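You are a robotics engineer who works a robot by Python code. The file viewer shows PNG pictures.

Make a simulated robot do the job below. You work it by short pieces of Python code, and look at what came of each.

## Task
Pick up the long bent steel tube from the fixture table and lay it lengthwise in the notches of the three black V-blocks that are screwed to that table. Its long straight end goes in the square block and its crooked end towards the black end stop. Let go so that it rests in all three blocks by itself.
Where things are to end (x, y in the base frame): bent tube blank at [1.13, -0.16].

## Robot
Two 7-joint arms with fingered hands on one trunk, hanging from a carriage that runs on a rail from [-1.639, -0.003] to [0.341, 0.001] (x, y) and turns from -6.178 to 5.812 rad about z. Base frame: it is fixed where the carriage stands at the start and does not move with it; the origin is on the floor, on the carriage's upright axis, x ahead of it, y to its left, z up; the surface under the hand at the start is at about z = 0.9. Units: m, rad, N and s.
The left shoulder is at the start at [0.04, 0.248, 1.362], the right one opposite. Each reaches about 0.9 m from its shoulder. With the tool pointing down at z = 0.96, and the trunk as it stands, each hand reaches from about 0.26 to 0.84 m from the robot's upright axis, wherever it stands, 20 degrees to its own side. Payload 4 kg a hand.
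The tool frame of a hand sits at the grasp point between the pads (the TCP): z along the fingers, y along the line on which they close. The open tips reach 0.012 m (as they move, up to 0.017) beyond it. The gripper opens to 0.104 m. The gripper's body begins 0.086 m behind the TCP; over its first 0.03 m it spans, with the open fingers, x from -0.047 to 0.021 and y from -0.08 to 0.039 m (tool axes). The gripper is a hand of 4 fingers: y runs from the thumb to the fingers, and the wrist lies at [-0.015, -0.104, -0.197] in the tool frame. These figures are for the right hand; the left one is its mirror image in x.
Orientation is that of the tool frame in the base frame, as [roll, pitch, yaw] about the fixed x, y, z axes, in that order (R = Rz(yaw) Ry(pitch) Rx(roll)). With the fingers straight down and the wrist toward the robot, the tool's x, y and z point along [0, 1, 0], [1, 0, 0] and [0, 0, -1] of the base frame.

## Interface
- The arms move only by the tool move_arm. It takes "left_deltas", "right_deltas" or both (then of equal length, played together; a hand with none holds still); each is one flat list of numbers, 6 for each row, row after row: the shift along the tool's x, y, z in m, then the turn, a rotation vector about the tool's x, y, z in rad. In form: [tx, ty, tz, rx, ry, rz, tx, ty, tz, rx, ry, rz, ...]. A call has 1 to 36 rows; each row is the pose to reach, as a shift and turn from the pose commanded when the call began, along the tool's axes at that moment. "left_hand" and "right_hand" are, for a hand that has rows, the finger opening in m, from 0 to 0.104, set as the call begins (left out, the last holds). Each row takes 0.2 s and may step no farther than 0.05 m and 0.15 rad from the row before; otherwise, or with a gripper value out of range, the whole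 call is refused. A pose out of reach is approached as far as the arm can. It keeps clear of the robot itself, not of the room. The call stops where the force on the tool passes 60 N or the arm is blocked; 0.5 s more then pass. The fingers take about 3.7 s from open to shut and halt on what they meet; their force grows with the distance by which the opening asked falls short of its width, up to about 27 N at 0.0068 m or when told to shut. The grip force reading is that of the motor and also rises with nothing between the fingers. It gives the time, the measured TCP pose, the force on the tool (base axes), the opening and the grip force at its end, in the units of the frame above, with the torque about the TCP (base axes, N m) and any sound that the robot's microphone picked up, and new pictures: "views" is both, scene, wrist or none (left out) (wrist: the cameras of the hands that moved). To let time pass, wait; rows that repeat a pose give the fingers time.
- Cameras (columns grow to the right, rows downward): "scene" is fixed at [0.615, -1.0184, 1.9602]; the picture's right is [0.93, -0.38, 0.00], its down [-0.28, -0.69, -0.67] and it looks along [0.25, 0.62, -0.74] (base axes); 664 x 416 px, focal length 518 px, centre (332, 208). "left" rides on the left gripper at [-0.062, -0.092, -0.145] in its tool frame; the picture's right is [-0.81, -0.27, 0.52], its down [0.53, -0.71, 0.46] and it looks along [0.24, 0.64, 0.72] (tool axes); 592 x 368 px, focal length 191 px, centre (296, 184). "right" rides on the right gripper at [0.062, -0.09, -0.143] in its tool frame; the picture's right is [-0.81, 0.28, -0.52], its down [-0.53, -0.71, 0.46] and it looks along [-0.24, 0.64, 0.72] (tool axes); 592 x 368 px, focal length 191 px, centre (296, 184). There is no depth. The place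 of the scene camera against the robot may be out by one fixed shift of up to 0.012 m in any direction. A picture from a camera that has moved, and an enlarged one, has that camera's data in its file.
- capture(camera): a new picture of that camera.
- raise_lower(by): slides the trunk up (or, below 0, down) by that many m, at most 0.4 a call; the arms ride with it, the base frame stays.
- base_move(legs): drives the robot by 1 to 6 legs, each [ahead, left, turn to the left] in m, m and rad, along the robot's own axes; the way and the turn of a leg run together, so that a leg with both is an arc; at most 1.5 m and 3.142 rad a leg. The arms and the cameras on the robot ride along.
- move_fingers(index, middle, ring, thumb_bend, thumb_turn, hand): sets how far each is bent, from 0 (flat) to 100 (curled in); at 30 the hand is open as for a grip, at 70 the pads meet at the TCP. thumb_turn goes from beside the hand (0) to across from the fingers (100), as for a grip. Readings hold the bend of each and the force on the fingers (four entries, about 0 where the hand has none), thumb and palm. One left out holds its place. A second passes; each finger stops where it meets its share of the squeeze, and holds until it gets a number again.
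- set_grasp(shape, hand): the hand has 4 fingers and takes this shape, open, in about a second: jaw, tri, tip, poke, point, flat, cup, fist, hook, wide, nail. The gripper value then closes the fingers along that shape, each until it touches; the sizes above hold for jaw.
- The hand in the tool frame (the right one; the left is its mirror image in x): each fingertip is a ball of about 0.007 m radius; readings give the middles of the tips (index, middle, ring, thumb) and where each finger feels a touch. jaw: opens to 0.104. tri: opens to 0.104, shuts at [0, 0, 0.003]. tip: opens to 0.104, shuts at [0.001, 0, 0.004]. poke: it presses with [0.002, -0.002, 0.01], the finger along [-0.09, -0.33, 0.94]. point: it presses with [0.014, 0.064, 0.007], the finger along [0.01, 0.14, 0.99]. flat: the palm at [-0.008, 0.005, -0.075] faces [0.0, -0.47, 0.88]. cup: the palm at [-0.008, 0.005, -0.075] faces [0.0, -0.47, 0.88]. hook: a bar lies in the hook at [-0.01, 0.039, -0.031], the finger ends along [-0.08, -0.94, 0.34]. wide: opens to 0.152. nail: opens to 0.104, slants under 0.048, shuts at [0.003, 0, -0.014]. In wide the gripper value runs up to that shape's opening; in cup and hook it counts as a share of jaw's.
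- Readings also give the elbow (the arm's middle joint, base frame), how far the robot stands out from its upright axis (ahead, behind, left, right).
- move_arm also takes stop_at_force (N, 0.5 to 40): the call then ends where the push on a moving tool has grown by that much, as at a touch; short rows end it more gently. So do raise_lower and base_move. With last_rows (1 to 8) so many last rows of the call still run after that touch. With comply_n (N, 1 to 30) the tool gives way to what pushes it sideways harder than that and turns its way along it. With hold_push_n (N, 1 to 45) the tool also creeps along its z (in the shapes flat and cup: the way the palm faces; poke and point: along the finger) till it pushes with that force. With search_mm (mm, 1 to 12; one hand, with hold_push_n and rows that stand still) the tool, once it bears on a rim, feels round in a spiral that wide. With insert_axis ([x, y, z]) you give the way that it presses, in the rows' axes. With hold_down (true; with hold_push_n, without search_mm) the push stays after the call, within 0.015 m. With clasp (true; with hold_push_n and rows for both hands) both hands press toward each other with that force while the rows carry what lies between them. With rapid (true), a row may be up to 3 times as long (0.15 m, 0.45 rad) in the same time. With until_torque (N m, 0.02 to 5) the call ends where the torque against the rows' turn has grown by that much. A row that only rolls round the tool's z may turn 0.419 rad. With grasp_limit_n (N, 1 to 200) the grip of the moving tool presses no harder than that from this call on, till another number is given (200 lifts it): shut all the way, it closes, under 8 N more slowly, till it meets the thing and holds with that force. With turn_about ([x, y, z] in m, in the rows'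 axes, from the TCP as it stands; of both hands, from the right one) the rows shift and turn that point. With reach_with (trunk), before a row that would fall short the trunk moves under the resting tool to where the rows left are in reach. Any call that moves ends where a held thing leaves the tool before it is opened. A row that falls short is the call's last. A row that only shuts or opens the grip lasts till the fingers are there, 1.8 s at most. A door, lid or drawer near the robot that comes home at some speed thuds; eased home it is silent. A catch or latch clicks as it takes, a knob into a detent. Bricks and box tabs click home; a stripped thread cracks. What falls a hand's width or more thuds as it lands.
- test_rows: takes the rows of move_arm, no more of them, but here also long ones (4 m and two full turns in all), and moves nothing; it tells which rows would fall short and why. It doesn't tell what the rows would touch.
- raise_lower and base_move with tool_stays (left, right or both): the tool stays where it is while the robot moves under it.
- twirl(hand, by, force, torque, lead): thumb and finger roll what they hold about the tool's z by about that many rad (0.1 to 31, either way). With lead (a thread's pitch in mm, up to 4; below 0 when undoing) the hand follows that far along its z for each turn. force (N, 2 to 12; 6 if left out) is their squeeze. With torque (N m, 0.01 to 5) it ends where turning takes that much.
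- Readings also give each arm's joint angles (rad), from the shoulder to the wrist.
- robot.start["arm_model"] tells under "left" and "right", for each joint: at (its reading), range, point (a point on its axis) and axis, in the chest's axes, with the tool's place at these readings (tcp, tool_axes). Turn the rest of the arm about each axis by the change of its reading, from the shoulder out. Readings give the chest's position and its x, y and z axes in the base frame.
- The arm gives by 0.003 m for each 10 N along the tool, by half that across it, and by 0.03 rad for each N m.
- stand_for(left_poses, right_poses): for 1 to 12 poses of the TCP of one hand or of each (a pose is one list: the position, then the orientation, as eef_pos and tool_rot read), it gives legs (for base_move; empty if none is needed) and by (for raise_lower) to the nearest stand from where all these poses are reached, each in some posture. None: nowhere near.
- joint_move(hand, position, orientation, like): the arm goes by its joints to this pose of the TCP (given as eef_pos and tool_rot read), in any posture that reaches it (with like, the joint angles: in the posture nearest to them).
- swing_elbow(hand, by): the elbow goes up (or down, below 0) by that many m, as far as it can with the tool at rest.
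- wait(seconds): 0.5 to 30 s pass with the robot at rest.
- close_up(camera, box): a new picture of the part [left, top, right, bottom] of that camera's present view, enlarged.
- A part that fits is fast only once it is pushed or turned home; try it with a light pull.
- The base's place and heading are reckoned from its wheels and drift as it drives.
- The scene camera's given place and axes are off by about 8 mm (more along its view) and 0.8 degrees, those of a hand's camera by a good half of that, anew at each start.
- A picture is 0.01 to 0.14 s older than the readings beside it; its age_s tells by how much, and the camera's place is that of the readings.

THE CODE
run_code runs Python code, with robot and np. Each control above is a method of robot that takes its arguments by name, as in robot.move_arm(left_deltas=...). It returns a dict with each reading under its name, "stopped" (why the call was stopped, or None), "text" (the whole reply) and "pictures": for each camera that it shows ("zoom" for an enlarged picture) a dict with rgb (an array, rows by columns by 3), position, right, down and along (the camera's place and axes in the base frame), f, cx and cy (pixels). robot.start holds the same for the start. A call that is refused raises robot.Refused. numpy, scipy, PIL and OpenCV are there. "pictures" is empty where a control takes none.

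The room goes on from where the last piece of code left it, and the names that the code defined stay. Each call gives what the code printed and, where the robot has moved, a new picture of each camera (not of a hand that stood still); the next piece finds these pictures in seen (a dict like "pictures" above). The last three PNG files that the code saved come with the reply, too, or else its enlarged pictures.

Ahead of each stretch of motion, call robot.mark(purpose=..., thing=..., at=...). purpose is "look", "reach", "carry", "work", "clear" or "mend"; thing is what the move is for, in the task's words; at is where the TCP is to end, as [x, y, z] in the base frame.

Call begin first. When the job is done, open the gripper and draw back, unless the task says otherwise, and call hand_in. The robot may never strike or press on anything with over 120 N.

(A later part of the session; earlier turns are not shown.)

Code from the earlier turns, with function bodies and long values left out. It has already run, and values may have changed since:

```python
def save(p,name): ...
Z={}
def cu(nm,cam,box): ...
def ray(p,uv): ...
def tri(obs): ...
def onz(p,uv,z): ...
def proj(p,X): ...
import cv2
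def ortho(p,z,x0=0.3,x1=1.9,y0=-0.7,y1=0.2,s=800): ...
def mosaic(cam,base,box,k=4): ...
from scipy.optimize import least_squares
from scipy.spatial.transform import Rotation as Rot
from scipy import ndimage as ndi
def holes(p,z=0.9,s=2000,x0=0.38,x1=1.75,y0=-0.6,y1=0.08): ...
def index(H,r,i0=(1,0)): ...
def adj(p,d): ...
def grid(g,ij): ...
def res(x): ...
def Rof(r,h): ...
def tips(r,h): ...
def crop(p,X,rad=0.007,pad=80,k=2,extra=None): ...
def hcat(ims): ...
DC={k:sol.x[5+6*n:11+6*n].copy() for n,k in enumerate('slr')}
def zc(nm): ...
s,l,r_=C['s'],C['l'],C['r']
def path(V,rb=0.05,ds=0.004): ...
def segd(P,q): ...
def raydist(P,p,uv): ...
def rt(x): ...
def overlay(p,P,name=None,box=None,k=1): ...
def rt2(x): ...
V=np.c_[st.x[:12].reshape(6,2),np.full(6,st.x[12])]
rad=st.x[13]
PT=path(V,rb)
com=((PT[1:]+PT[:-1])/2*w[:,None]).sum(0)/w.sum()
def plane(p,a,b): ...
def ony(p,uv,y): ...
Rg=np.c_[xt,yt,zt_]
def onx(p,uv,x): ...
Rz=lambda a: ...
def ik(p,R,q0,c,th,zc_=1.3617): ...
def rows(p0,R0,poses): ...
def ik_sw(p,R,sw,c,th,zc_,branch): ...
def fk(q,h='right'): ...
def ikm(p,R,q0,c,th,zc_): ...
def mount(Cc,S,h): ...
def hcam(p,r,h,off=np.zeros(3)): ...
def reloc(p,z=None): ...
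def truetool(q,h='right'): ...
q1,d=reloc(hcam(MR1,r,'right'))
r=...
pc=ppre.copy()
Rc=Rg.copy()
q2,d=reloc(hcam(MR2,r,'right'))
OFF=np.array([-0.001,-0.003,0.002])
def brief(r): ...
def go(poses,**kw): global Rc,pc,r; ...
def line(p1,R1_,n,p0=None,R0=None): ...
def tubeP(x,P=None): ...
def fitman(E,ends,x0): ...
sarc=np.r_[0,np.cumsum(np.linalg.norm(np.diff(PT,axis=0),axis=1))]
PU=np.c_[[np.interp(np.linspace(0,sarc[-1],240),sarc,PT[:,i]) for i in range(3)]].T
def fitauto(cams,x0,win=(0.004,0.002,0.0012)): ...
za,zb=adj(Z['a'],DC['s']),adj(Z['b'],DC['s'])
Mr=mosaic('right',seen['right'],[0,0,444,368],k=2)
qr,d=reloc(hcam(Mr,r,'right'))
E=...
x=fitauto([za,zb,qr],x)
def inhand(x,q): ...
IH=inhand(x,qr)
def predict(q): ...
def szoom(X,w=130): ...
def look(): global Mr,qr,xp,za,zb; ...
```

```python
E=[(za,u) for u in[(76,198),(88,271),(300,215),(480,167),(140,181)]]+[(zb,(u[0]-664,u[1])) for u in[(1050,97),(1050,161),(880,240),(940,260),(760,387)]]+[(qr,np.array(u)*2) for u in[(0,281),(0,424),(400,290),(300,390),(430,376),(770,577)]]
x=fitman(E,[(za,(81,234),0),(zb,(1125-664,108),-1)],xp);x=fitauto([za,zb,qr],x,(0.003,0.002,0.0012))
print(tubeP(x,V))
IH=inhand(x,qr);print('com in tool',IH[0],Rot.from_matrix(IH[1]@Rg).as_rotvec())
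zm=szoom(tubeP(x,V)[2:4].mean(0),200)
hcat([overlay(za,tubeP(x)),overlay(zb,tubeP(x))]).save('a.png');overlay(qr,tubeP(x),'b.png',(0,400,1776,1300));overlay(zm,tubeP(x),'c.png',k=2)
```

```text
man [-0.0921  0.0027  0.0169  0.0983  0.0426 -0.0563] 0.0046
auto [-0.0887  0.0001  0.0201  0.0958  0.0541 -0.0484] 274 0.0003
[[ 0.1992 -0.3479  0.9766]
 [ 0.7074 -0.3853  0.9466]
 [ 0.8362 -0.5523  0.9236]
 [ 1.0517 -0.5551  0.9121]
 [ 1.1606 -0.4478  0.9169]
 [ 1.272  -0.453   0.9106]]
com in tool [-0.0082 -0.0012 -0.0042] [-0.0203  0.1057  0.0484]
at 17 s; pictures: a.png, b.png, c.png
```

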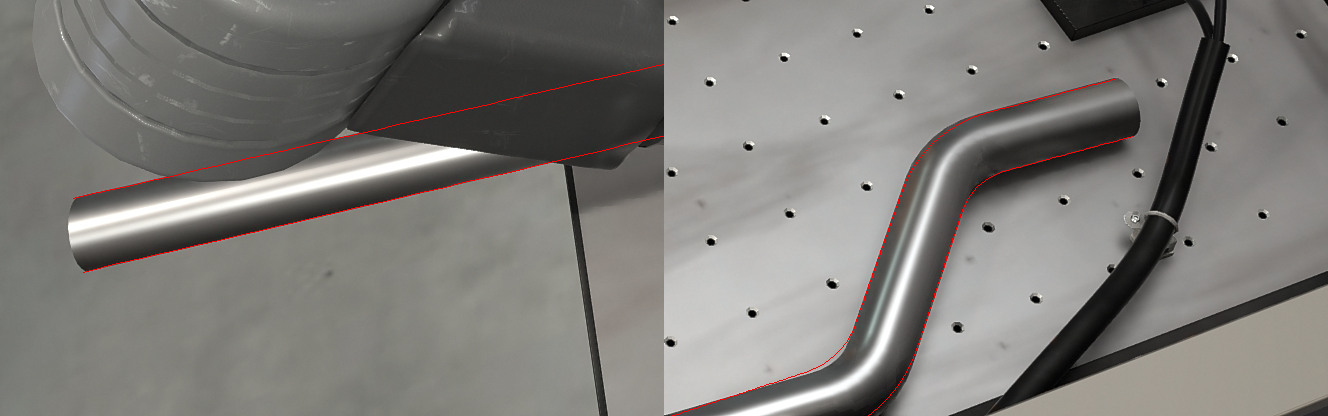

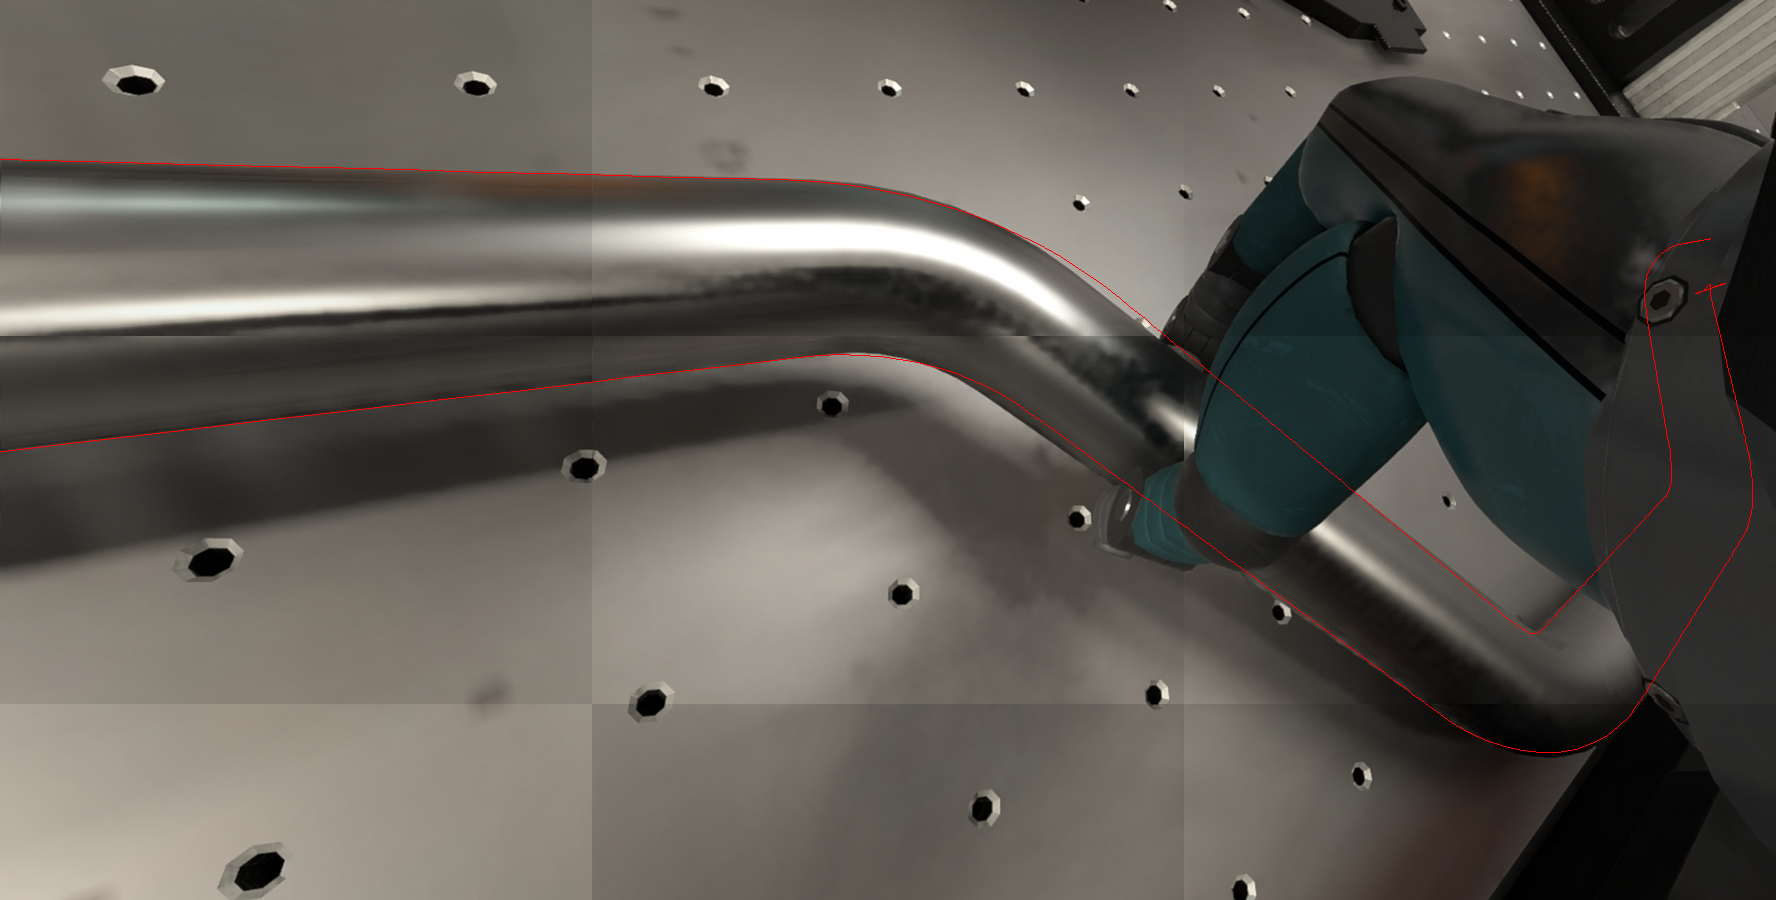

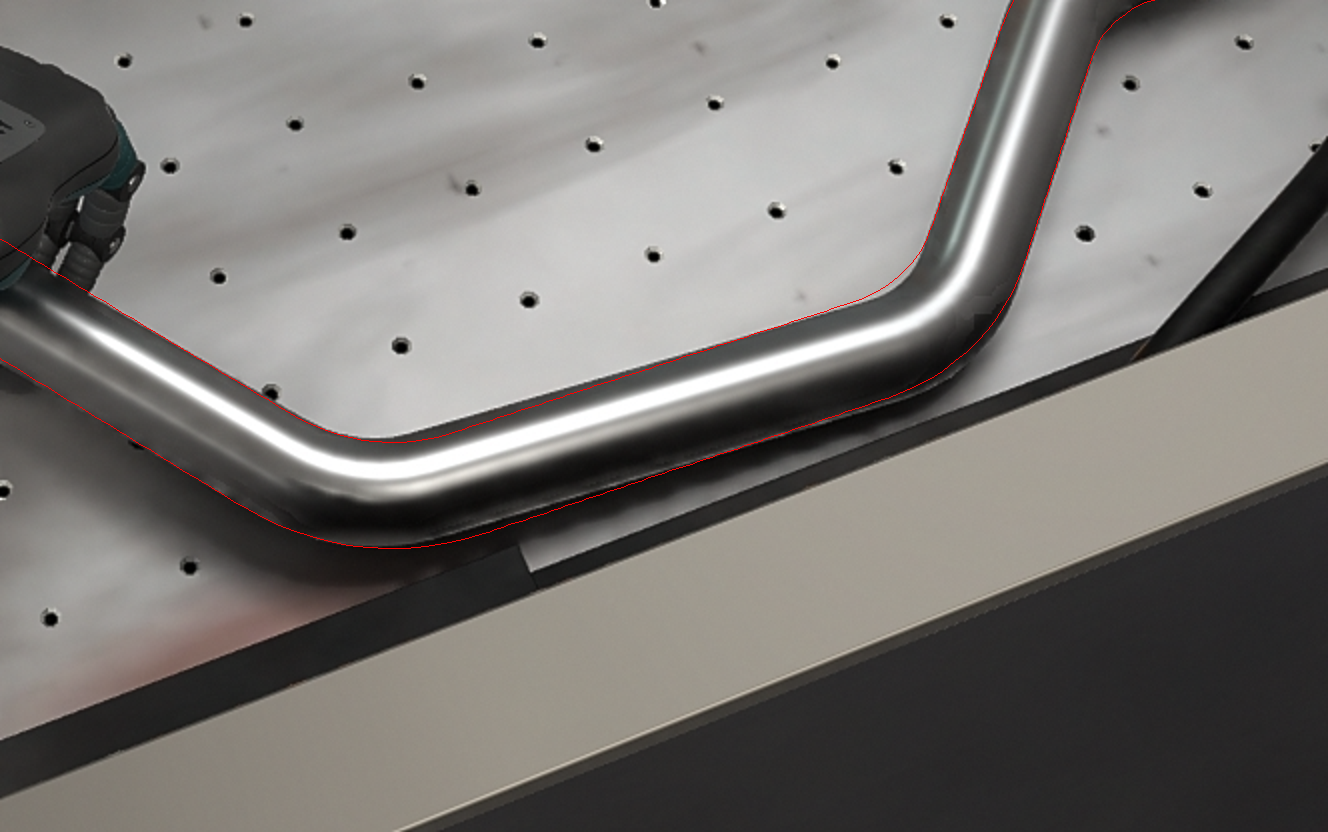

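```python
print(robot.capture(camera='right').keys())
def ft(n=4,sec=0.5):
    global r
    F=[];T=[]
    for i in range(n):
        r=robot.wait(seconds=sec);F.append(r.get('right_mean force',r['right_force']));T.append(r['right_wrist_torque'])
        print(r['time_s'],F[-1],T[-1],r['right_finger forces'],[k for k in r if 'mean' in k] if i==0 else '')
    F=np.mean(F,0);T=np.mean(T,0);R=Rof(r,'right');Tt=R.T@T;Ft=R.T@F
    print('F',F,'T tool',Tt,'support xy',-Tt[1]/Ft[2],Tt[0]/Ft[2]);return F,T
Mr_old=Mr
F1,T1=ft()
print(r['right_touch'],r['right_fingertips'])
look()
```

```text
dict_keys(['stopped', 'text', 'taken', 'pictures'])
17.5 [-0.22, 0.41, -12.78] [0.12, 0.03, 0.03] [14.6, 7.9, 3.5, 0.0, 25.9, 0.1] ['left_mean force', 'right_mean force']
18.0 [0.0, 0.14, -13.07] [0.14, 0.03, 0.02] [14.6, 7.9, 3.5, 0.2, 25.8, 0.0] 
18.5 [0.09, 0.25, -12.58] [0.14, 0.05, 0.03] [14.7, 7.8, 3.5, 0.1, 25.8, 0.0] 
19.1 [-0.08, 0.05, -13.04] [0.13, 0.03, -0.01] [14.4, 8.3, 3.4, 0.0, 25.4, 0.1] 
F [ -0.0525   0.2125 -12.8675] T tool [-0.0594  0.1235 -0.0176] support xy -0.009598876531988182 -0.004612945875364905
[[0.0027, 0.01, 0.0022], [-0.0115, 0.01, 0.0032], [-0.0279, 0.0104, -0.0007], [0.0002, -0.0223, 0.002]] [[0.0031, 0.0131, 0.0042], [-0.0118, 0.0146, 0.0038], [-0.0282, 0.0151, 0.0004], [-0.0016, -0.0256, 0.0023]]
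holes 84 rms 0.6 d [-0.0001  0.0002 -0.0009  0.0022  0.0012 -0.0028]
pred [-0.089  -0.0001  0.0203  0.0956  0.0547 -0.0496]
at 19 s; pictures: scene, a.png, b.png
```

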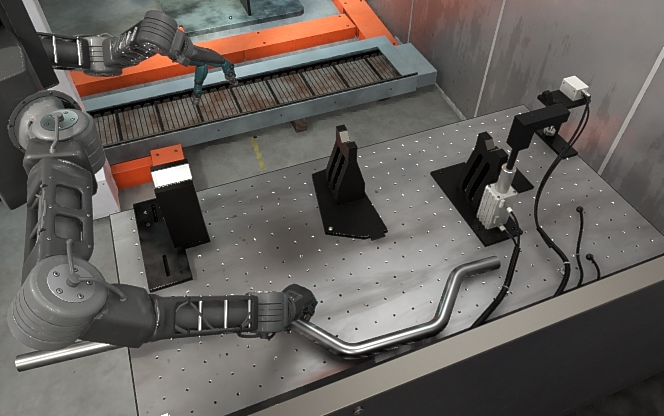

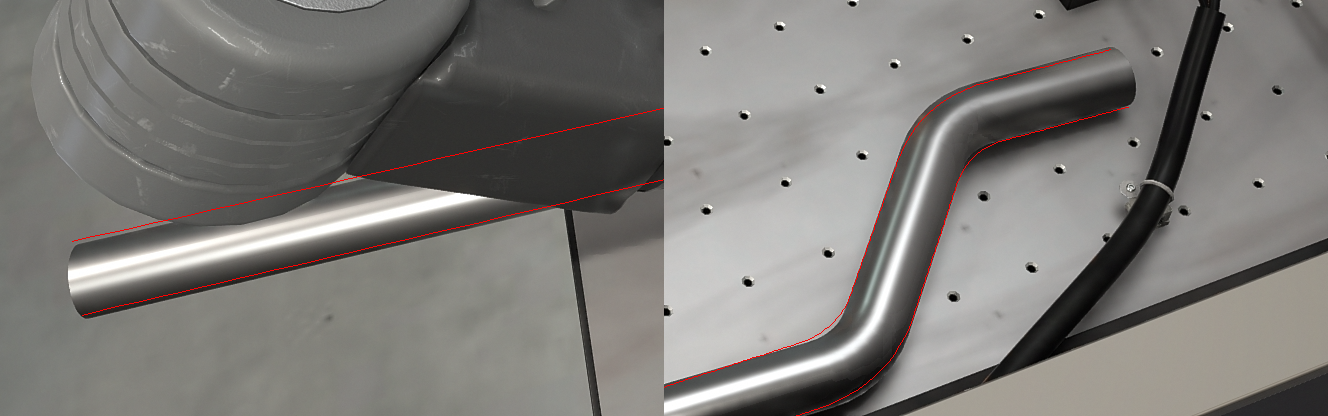

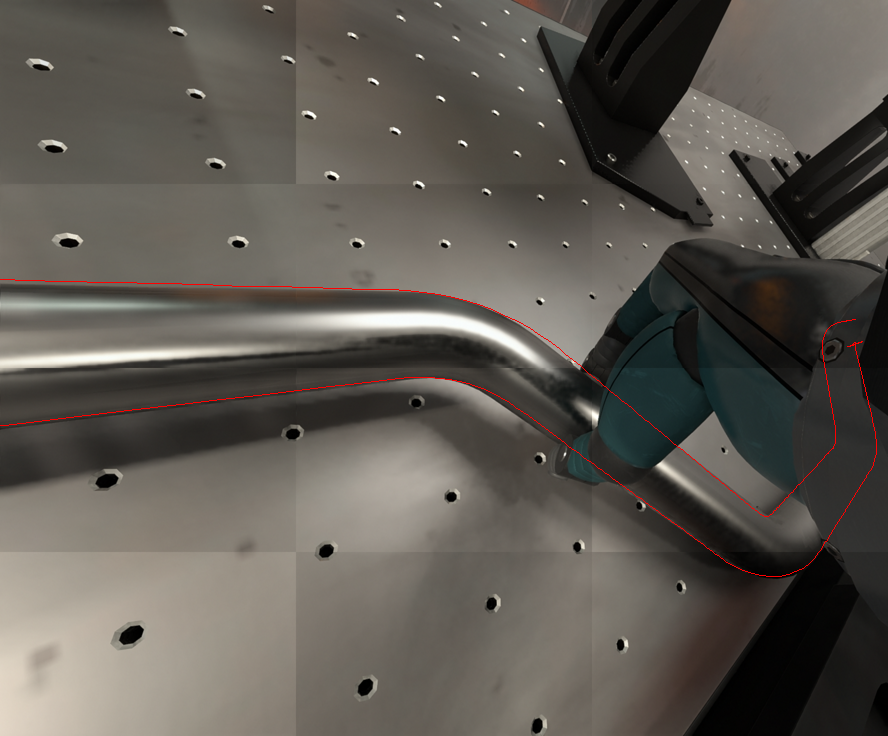

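```python
Ry=lambda a:Rot.from_rotvec([0,a,0]).as_matrix()
go(line(pc+[0,0,0.004],Rc@Ry(-0.10),8))
look()
```

```text
t 21.0 stopped None
  right_eef_pos [0.7453, -0.4317, 0.9365]
  right_tool_rot [-3.139, 0.093, 2.278]
  right_force [0.3, 0.3, -13.6]
  right_wrist_torque [0.15, 0.06, 0.02]
  right_gripper_width 0.0174
  right_grip_force 27.2
  right_shape jaw
  right_bend [65.0, 64.0, 64.0, 56.0, 100.0]
  right_finger forces [13.8, 8.5, 3.4, 0.0, 25.1, 0.1]
  right_fingertips [[0.0031, 0.0131, 0.0042], [-0.0118, 0.0146, 0.0038], [-0.0282, 0.0157, 0.0003], [-0.0005, -0.025, 0.003]]
  right_touch [[0.0028, 0.0097, 0.0021], [-0.0127, 0.0105, 0.0036], [-0.028, 0.0102, -0.0005], [-0.0023, -0.0212, 0.001]]
  right_joint angles [1.41, 2.161, -2.171, 1.946, 2.068, -0.305, -1.112]
  right_elbow [0.4046, -0.5359, 1.3719]
holes 69 rms 0.74 d [ 0.0001 -0.0009 -0.0003  0.002   0.0003  0.    ]
pred [-0.0892  0.0006  0.0244  0.0246 -0.0066 -0.045 ]
at 21 s; pictures: scene, right, a.png, b.png
```

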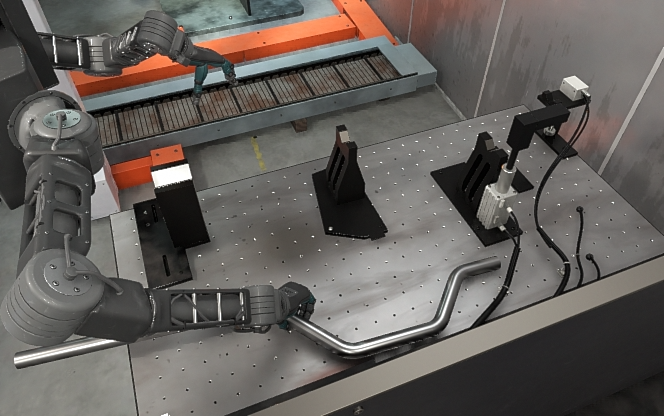

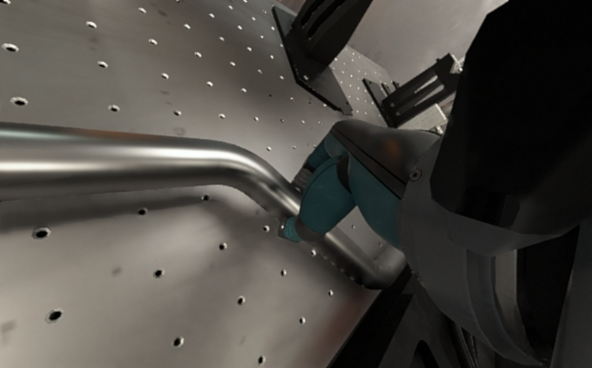

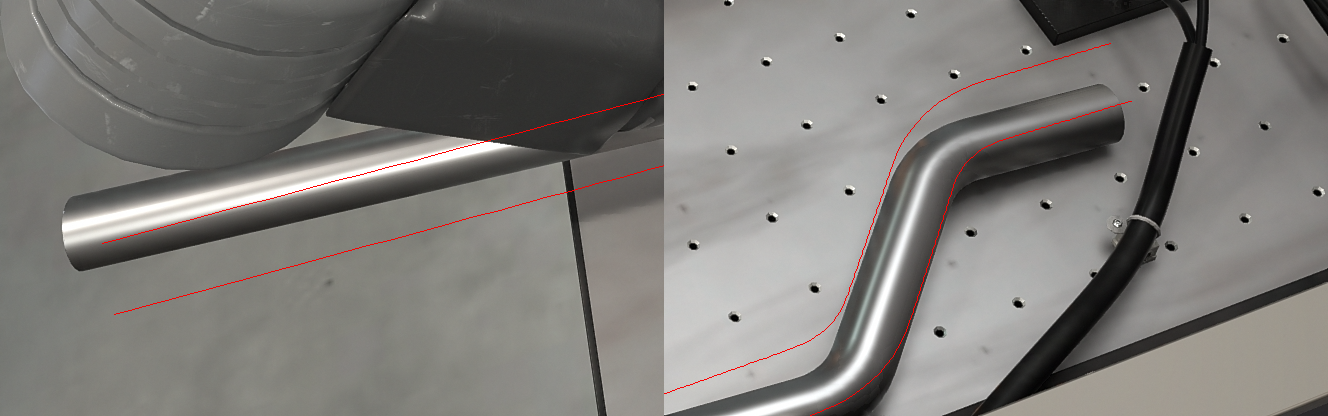

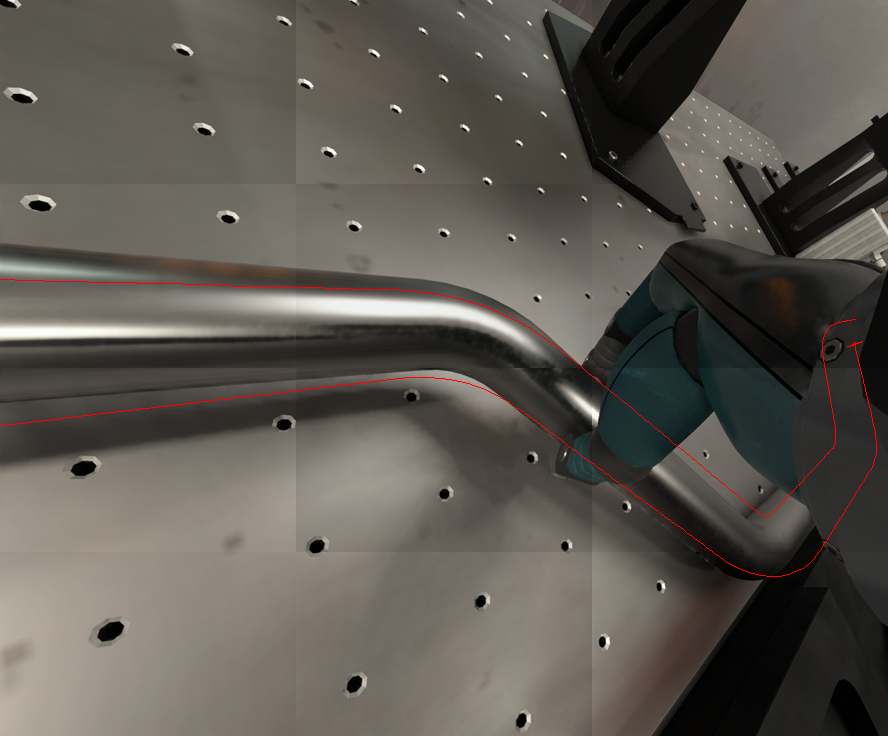

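```python
Rx=lambda a:Rot.from_rotvec([a,0,0]).as_matrix()
robot.mark(purpose='mend',thing='long bent steel tube',at=[float(v) for v in pc+[0,0,-0.004]])
go(line(pc+[0,0,-0.004],Rg@Ry(-0.03)@Rx(-0.16),9))
F2,T2=ft(5)
look()
```

```text
t 23.1 stopped None
  right_eef_pos [0.746, -0.4314, 0.9332]
  right_tool_rot [2.987, 0.032, 2.271]
  right_force [-0.4, -0.4, -12.3]
  right_wrist_torque [0.0, 0.15, -0.02]
  right_gripper_width 0.017
  right_grip_force 27.0
  right_shape jaw
  right_bend [65.0, 64.0, 64.0, 58.0, 100.0]
  right_finger forces [14.4, 8.4, 3.7, 0.0, 24.4, 0.1]
  right_fingertips [[0.0031, 0.0131, 0.0042], [-0.0118, 0.0146, 0.0038], [-0.0282, 0.0157, 0.0003], [-0.0005, -0.025, 0.003]]
  right_touch [[0.0027, 0.01, 0.0022], [-0.0121, 0.0101, 0.0036], [-0.028, 0.0096, -0.0002], [-0.0019, -0.0209, -0.0005]]
  right_joint angles [1.726, 2.32, -2.318, 1.855, 2.225, -0.497, -1.389]
  right_elbow [0.3565, -0.5212, 1.3104]
23.6 [0.31, -0.28, -11.89] [-0.02, 0.16, 0.01] [14.6, 8.4, 3.8, 0.1, 24.4, 0.0] ['left_mean force', 'right_mean force']
24.1 [0.42, -0.26, -12.31] [-0.02, 0.16, -0.01] [14.5, 8.3, 3.7, 0.0, 24.6, 0.0] 
24.6 [0.02, -0.11, -12.46] [-0.01, 0.15, -0.01] [14.6, 8.4, 3.5, 0.0, 24.7, 0.0] 
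25.1 [-0.21, -0.25, -12.31] [0.01, 0.12, 0.03] [14.5, 8.3, 3.6, 0.0, 24.8, 0.0] 
25.7 [-0.11, -0.13, -12.07] [0.02, 0.14, 0.02] [14.6, 8.2, 3.6, 0.0, 24.8, 0.1] 
F [  0.086  -0.206 -12.208] T tool [0.1137 0.0919 0.0027] support xy -0.007628749779214442 0.009438398155290342
holes 69 rms 0.87 d [-0.0007 -0.0006 -0.0008 -0.0001  0.0021 -0.0027]
pred [-0.0897  0.0001  0.0196  0.1736 -0.0819 -0.0426]
at 26 s; pictures: scene, right, a.png, b.png
```

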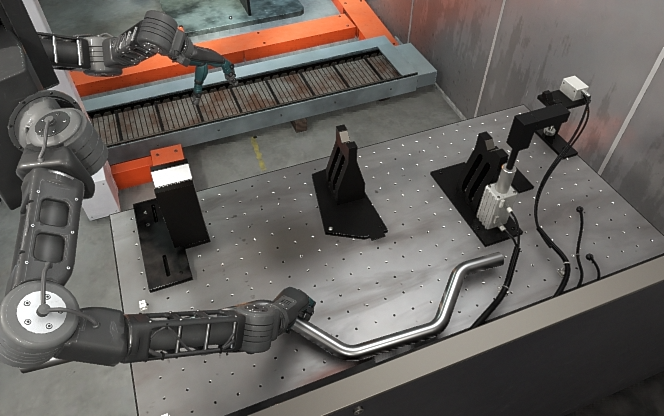

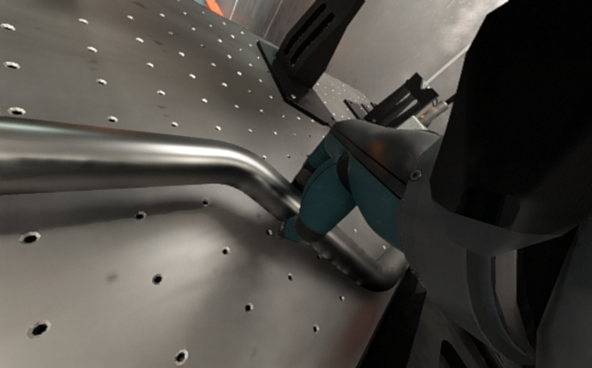

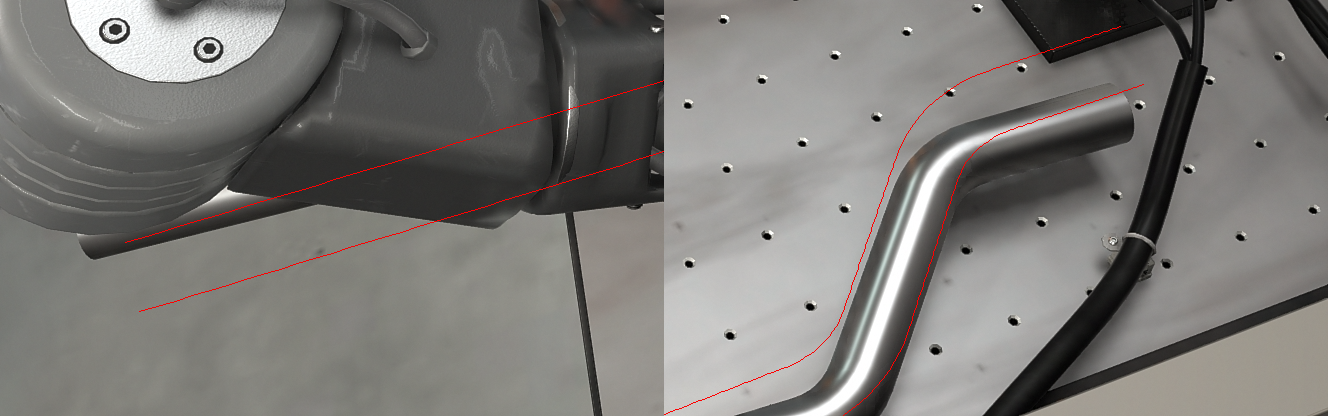

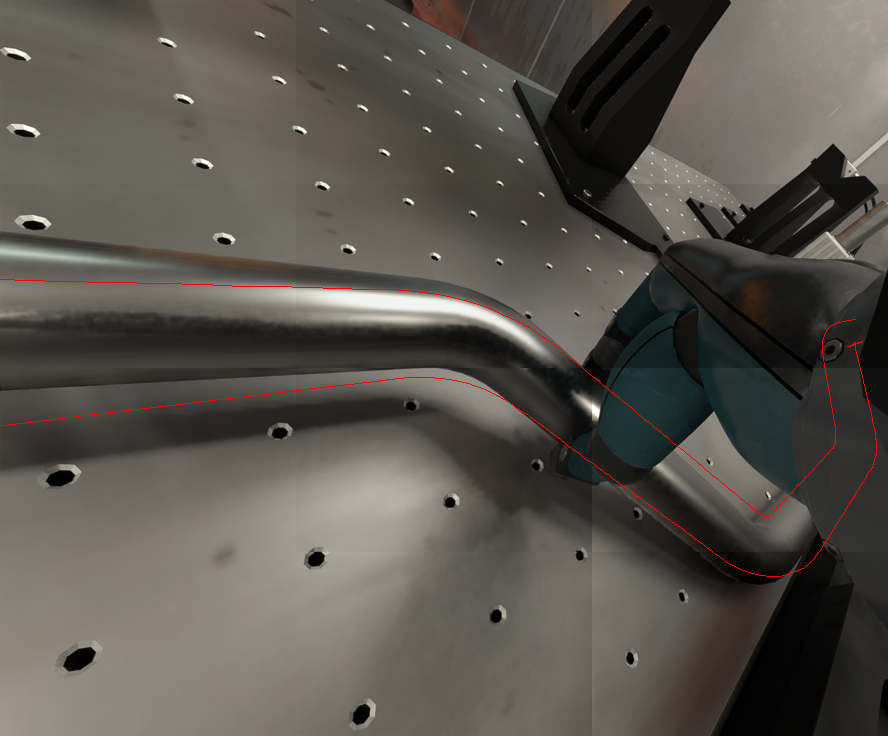

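```python
def resamp(P,n=240):
    sa=np.r_[0,np.cumsum(np.linalg.norm(np.diff(P,axis=0),axis=1))];return np.array([np.interp(np.linspace(0,sa[-1],n),sa,P[:,i]) for i in range(3)]).T
def edgeobs(cams,P,wn):
    T=np.gradient(P,axis=0);obs=[]
    for p in cams:
        g=cv2.GaussianBlur(np.log(np.asarray(p['rgb']).astype(np.float32).mean(2)+30),(0,0),0.8)
        n=np.cross(T,P-p['position']);n/=np.linalg.norm(n,axis=1)[:,None];o=np.linspace(-wn,wn,33)
        for sg in(1,-1):
            X=P[:,None]+sg*n[:,None]*(rad+o)[None,:,None];uv=proj(p,X)
            ok=((X-p['position'])@p['along']>0.04).all(1)&(uv>2).all((1,2))&(uv[...,0]<g.shape[1]-2).all(1)&(uv[...,1]<g.shape[0]-2).all(1)
            v=ndi.map_coordinates(g,[uv[...,1]-.5,uv[...,0]-.5],order=1,mode='nearest');gr=np.abs(ndi.uniform_filter1d(np.gradient(v,axis=1),3,axis=0));j=gr.argmax(1)
            for i in np.where(ok&(j>1)&(j<31)&(np.ptp(v,axis=1)>0.12))[0]:
                d=X[i,j[i]]-p['position'];obs.append(np.r_[i,sg,p['position'],d/np.linalg.norm(d)])
    return np.array(obs)
y=np.r_[V[:,:2].ravel(),V[0,2],rad,0.065];y[7]-=0.002;y[6]+=0.001
mk=lambda y:np.c_[y[:12].reshape(6,2),np.full(6,y[12])]
for wn in(0.003,0.002,0.0012):
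    O=edgeobs([s,l,r_,q1,q2],resamp(path(mk(y),y[14])),wn);I=O[:,0].astype(int)
    def f(y):
        P=resamp(path(mk(y),y[14]));T=np.gradient(P,axis=0)[I];n=np.cross(T,O[:,5:]);n/=np.linalg.norm(n,axis=1)[:,None]
        return np.r_[((O[:,2:5]-P[I])*n).sum(1)*O[:,1]-y[13],y[0]-0.2829,y[10]-1.3614]
    so=least_squares(f,y,loss='cauchy',f_scale=0.0004);y=so.x
print(mk(y),y[13:],len(O),np.median(np.abs(so.fun)))
V=mk(y);rad,rb=y[13:];PT=path(V,rb);PU=resamp(PT);print('com',PU.mean(0))
E=[(za,u) for u in[(94,259),(200,233),(310,206)]]+[(zb,(u[0]-664,u[1])) for u in[(1050,98),(1050,161),(872,250),(934,260)]]+[(qr,np.array(u)*2) for u in[(0,232),(0,388),(400,277),(300,375),(430,368),(760,584)]]
x=fitman(E,[(zb,(1119-664,113),-1)],xp);zm=szoom(tubeP(x,V)[2:4].mean(0),200);x=fitauto([za,zb,zm,qr],x,(0.003,0.002,0.0012))
print(tubeP(x,V));W=tubeP(x,PU);print('lowest',W[W[:,2].argmin()])
IH=inhand(x,qr);print('com in tool',IH[0],Rot.from_matrix(IH[1]@Rg).as_rotvec());print(truetool(qr)[0])
hcat([overlay(za,tubeP(x)),overlay(zb,tubeP(x))]).save('a.png');overlay(qr,tubeP(x),'b.png',(0,400,1776,1300));overlay(zm,tubeP(x),'c.png',k=2)
```

```text
[[ 0.2829 -0.3728  0.9181]
 [ 0.7907 -0.3873  0.9181]
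 [ 0.9305 -0.5453  0.9181]
 [ 1.1446 -0.5451  0.9181]
 [ 1.2485 -0.4297  0.9181]
 [ 1.3614 -0.4293  0.9181]] [0.0168 0.056 ] 1521 0.00014554992434893596
com [ 0.8384 -0.4426  0.9181]
man [-0.0836 -0.0228  0.0417  0.3549  0.0478  0.0199] 0.0172
auto [-0.0847 -0.0236  0.0411  0.3884  0.0539  0.0199] 219 0.00048
[[ 0.1984 -0.4178  1.0128]
 [ 0.7056 -0.4162  0.9825]
 [ 0.8466 -0.5582  0.9158]
 [ 1.0603 -0.5517  0.9055]
 [ 1.163  -0.4418  0.9442]
 [ 1.2757 -0.4381  0.9388]]
lowest [ 1.0438 -0.5515  0.9065]
com in tool [-0.0302 -0.0093 -0.0265] [-0.0579  0.361   0.006 ]
[ 0.7442 -0.4351  0.9342]
at 26 s; pictures: a.png, b.png, c.png
```

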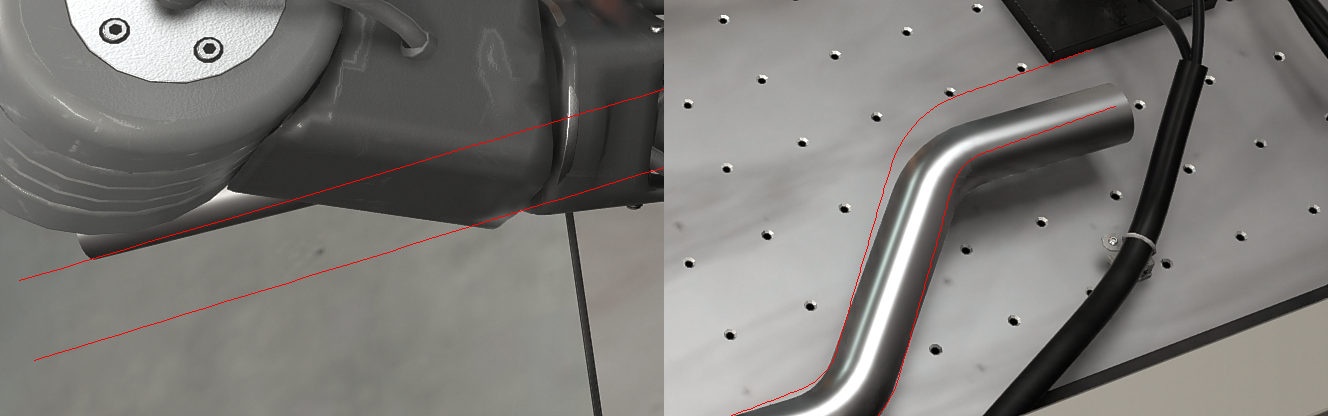

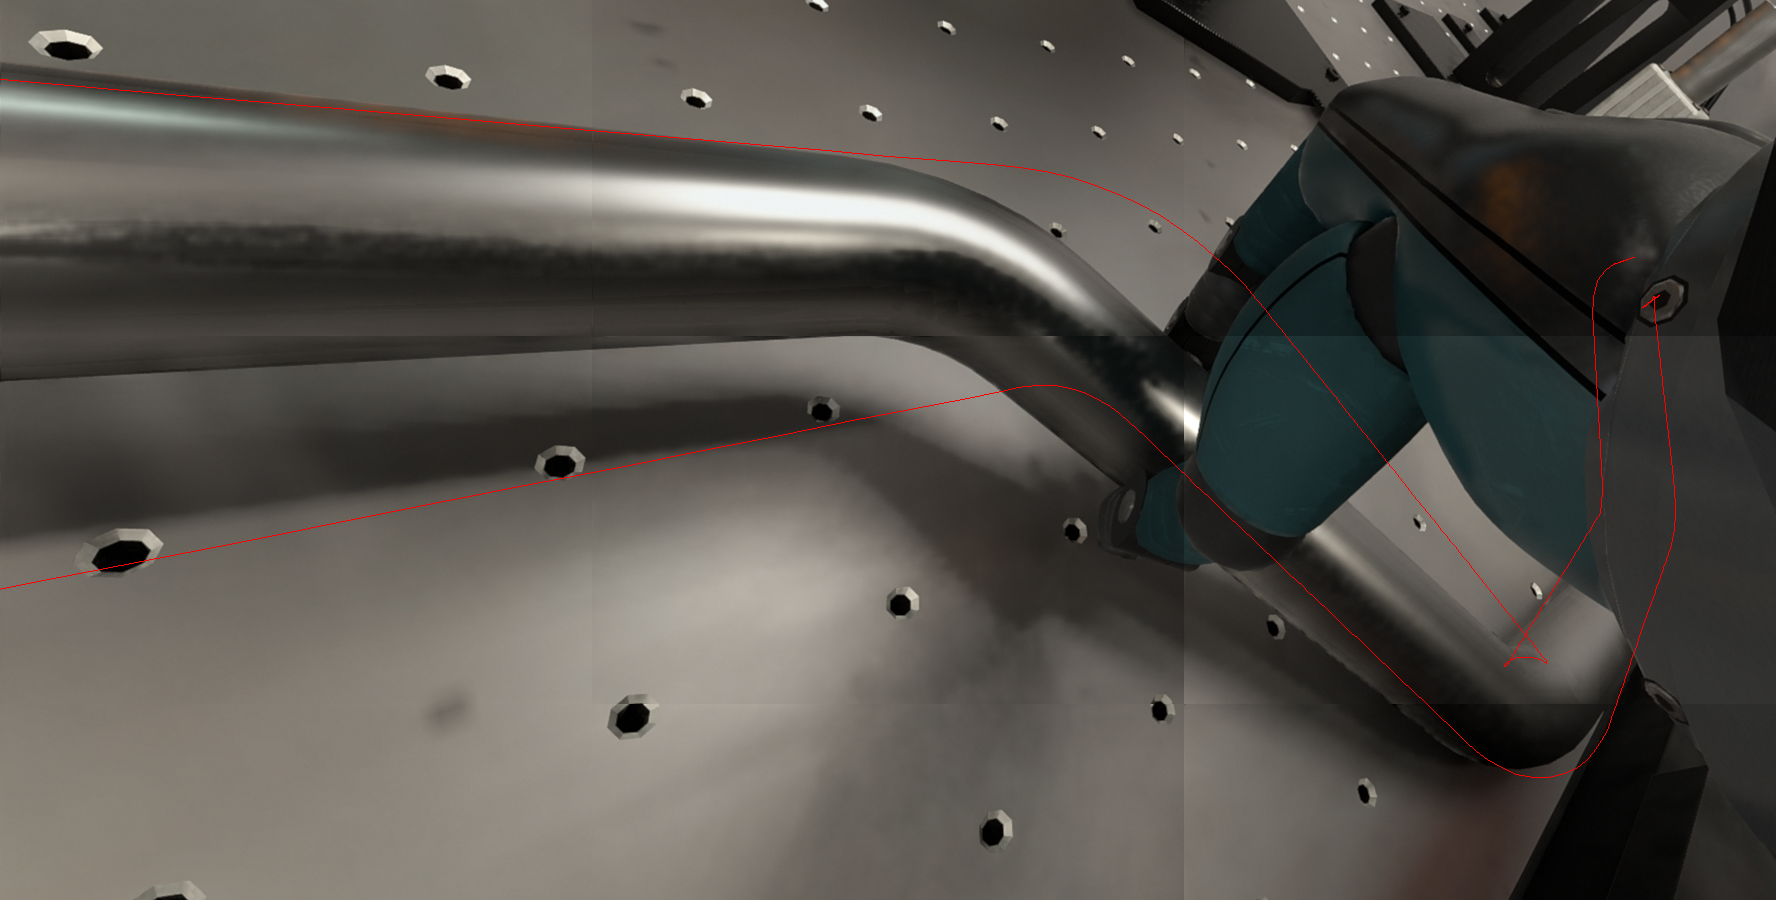

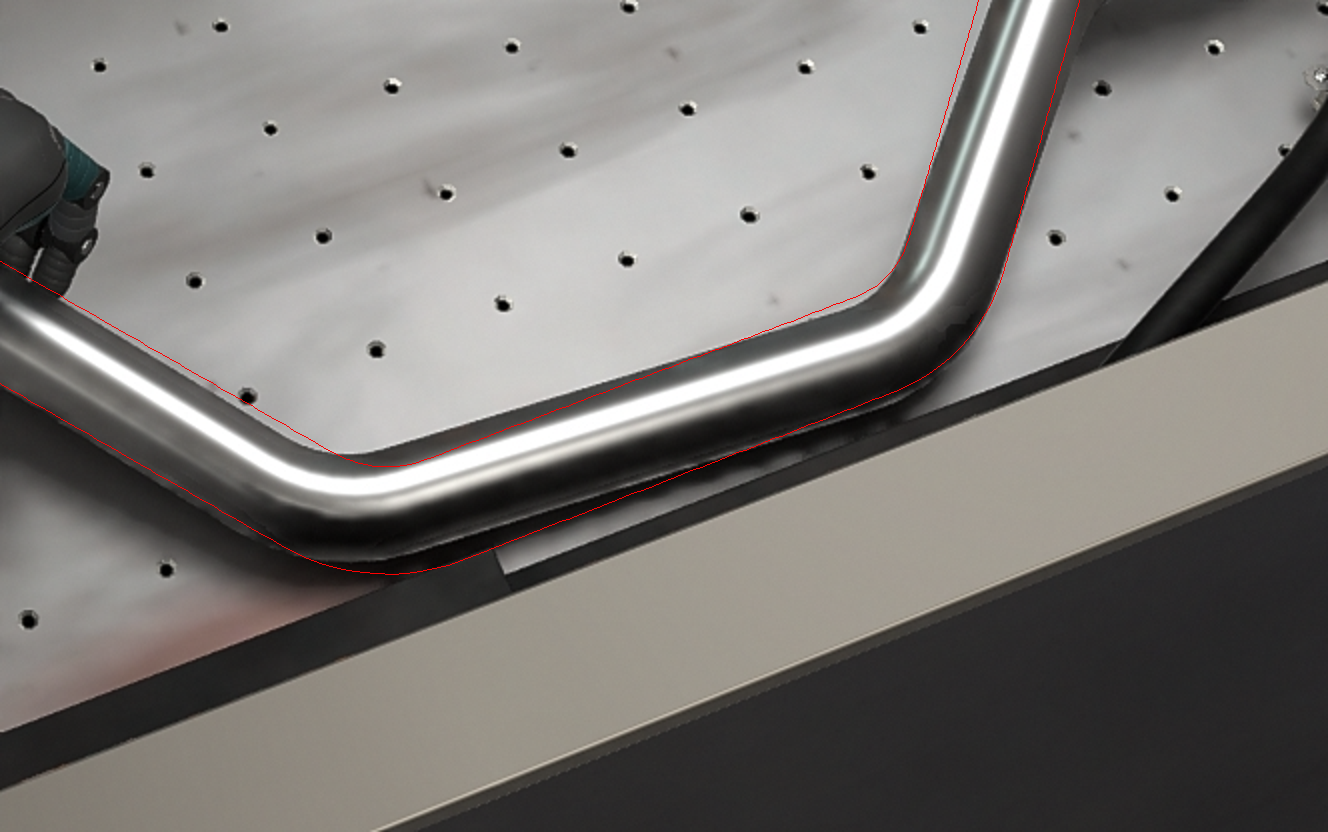

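```python
x=fitman(E,[(zb,(1119-664,113),-1)],np.array([-0.093,0,0.02,0.17,0.01,-0.06]));x=fitauto([za,zb,zm,qr],x,(0.003,0.002,0.0012))
print(tubeP(x,V));W=tubeP(x,PU);print('lowest',W[W[:,2].argmin()])
IH=inhand(x,qr);print('com in tool',IH[0],Rot.from_matrix(IH[1]@Rg).as_rotvec());print(truetool(qr)[0])
hcat([overlay(za,tubeP(x)),overlay(zb,tubeP(x))]).save('a.png');overlay(qr,tubeP(x),'b.png',(0,400,1776,1300));overlay(zm,tubeP(x),'c.png',k=2)
```

```text
man [-0.0917  0.0009  0.0202  0.1576 -0.0051 -0.0629] 0.0016
auto [-0.0907 -0.0002  0.02    0.1962 -0.0053 -0.062 ] 452 9e-05
[[ 0.1975 -0.3399  0.9521]
 [ 0.7035 -0.3856  0.9489]
 [ 0.8334 -0.549   0.918 ]
 [ 1.047  -0.562   0.9179]
 [ 1.1578 -0.4555  0.9403]
 [ 1.2705 -0.4621  0.9403]]
lowest [ 1.0207 -0.5604  0.9179]
com in tool [-0.0078 -0.0021 -0.0046] [0.0235 0.1709 0.0722]
[ 0.7442 -0.4351  0.9342]
at 26 s; pictures: a.png, b.png, c.png
```

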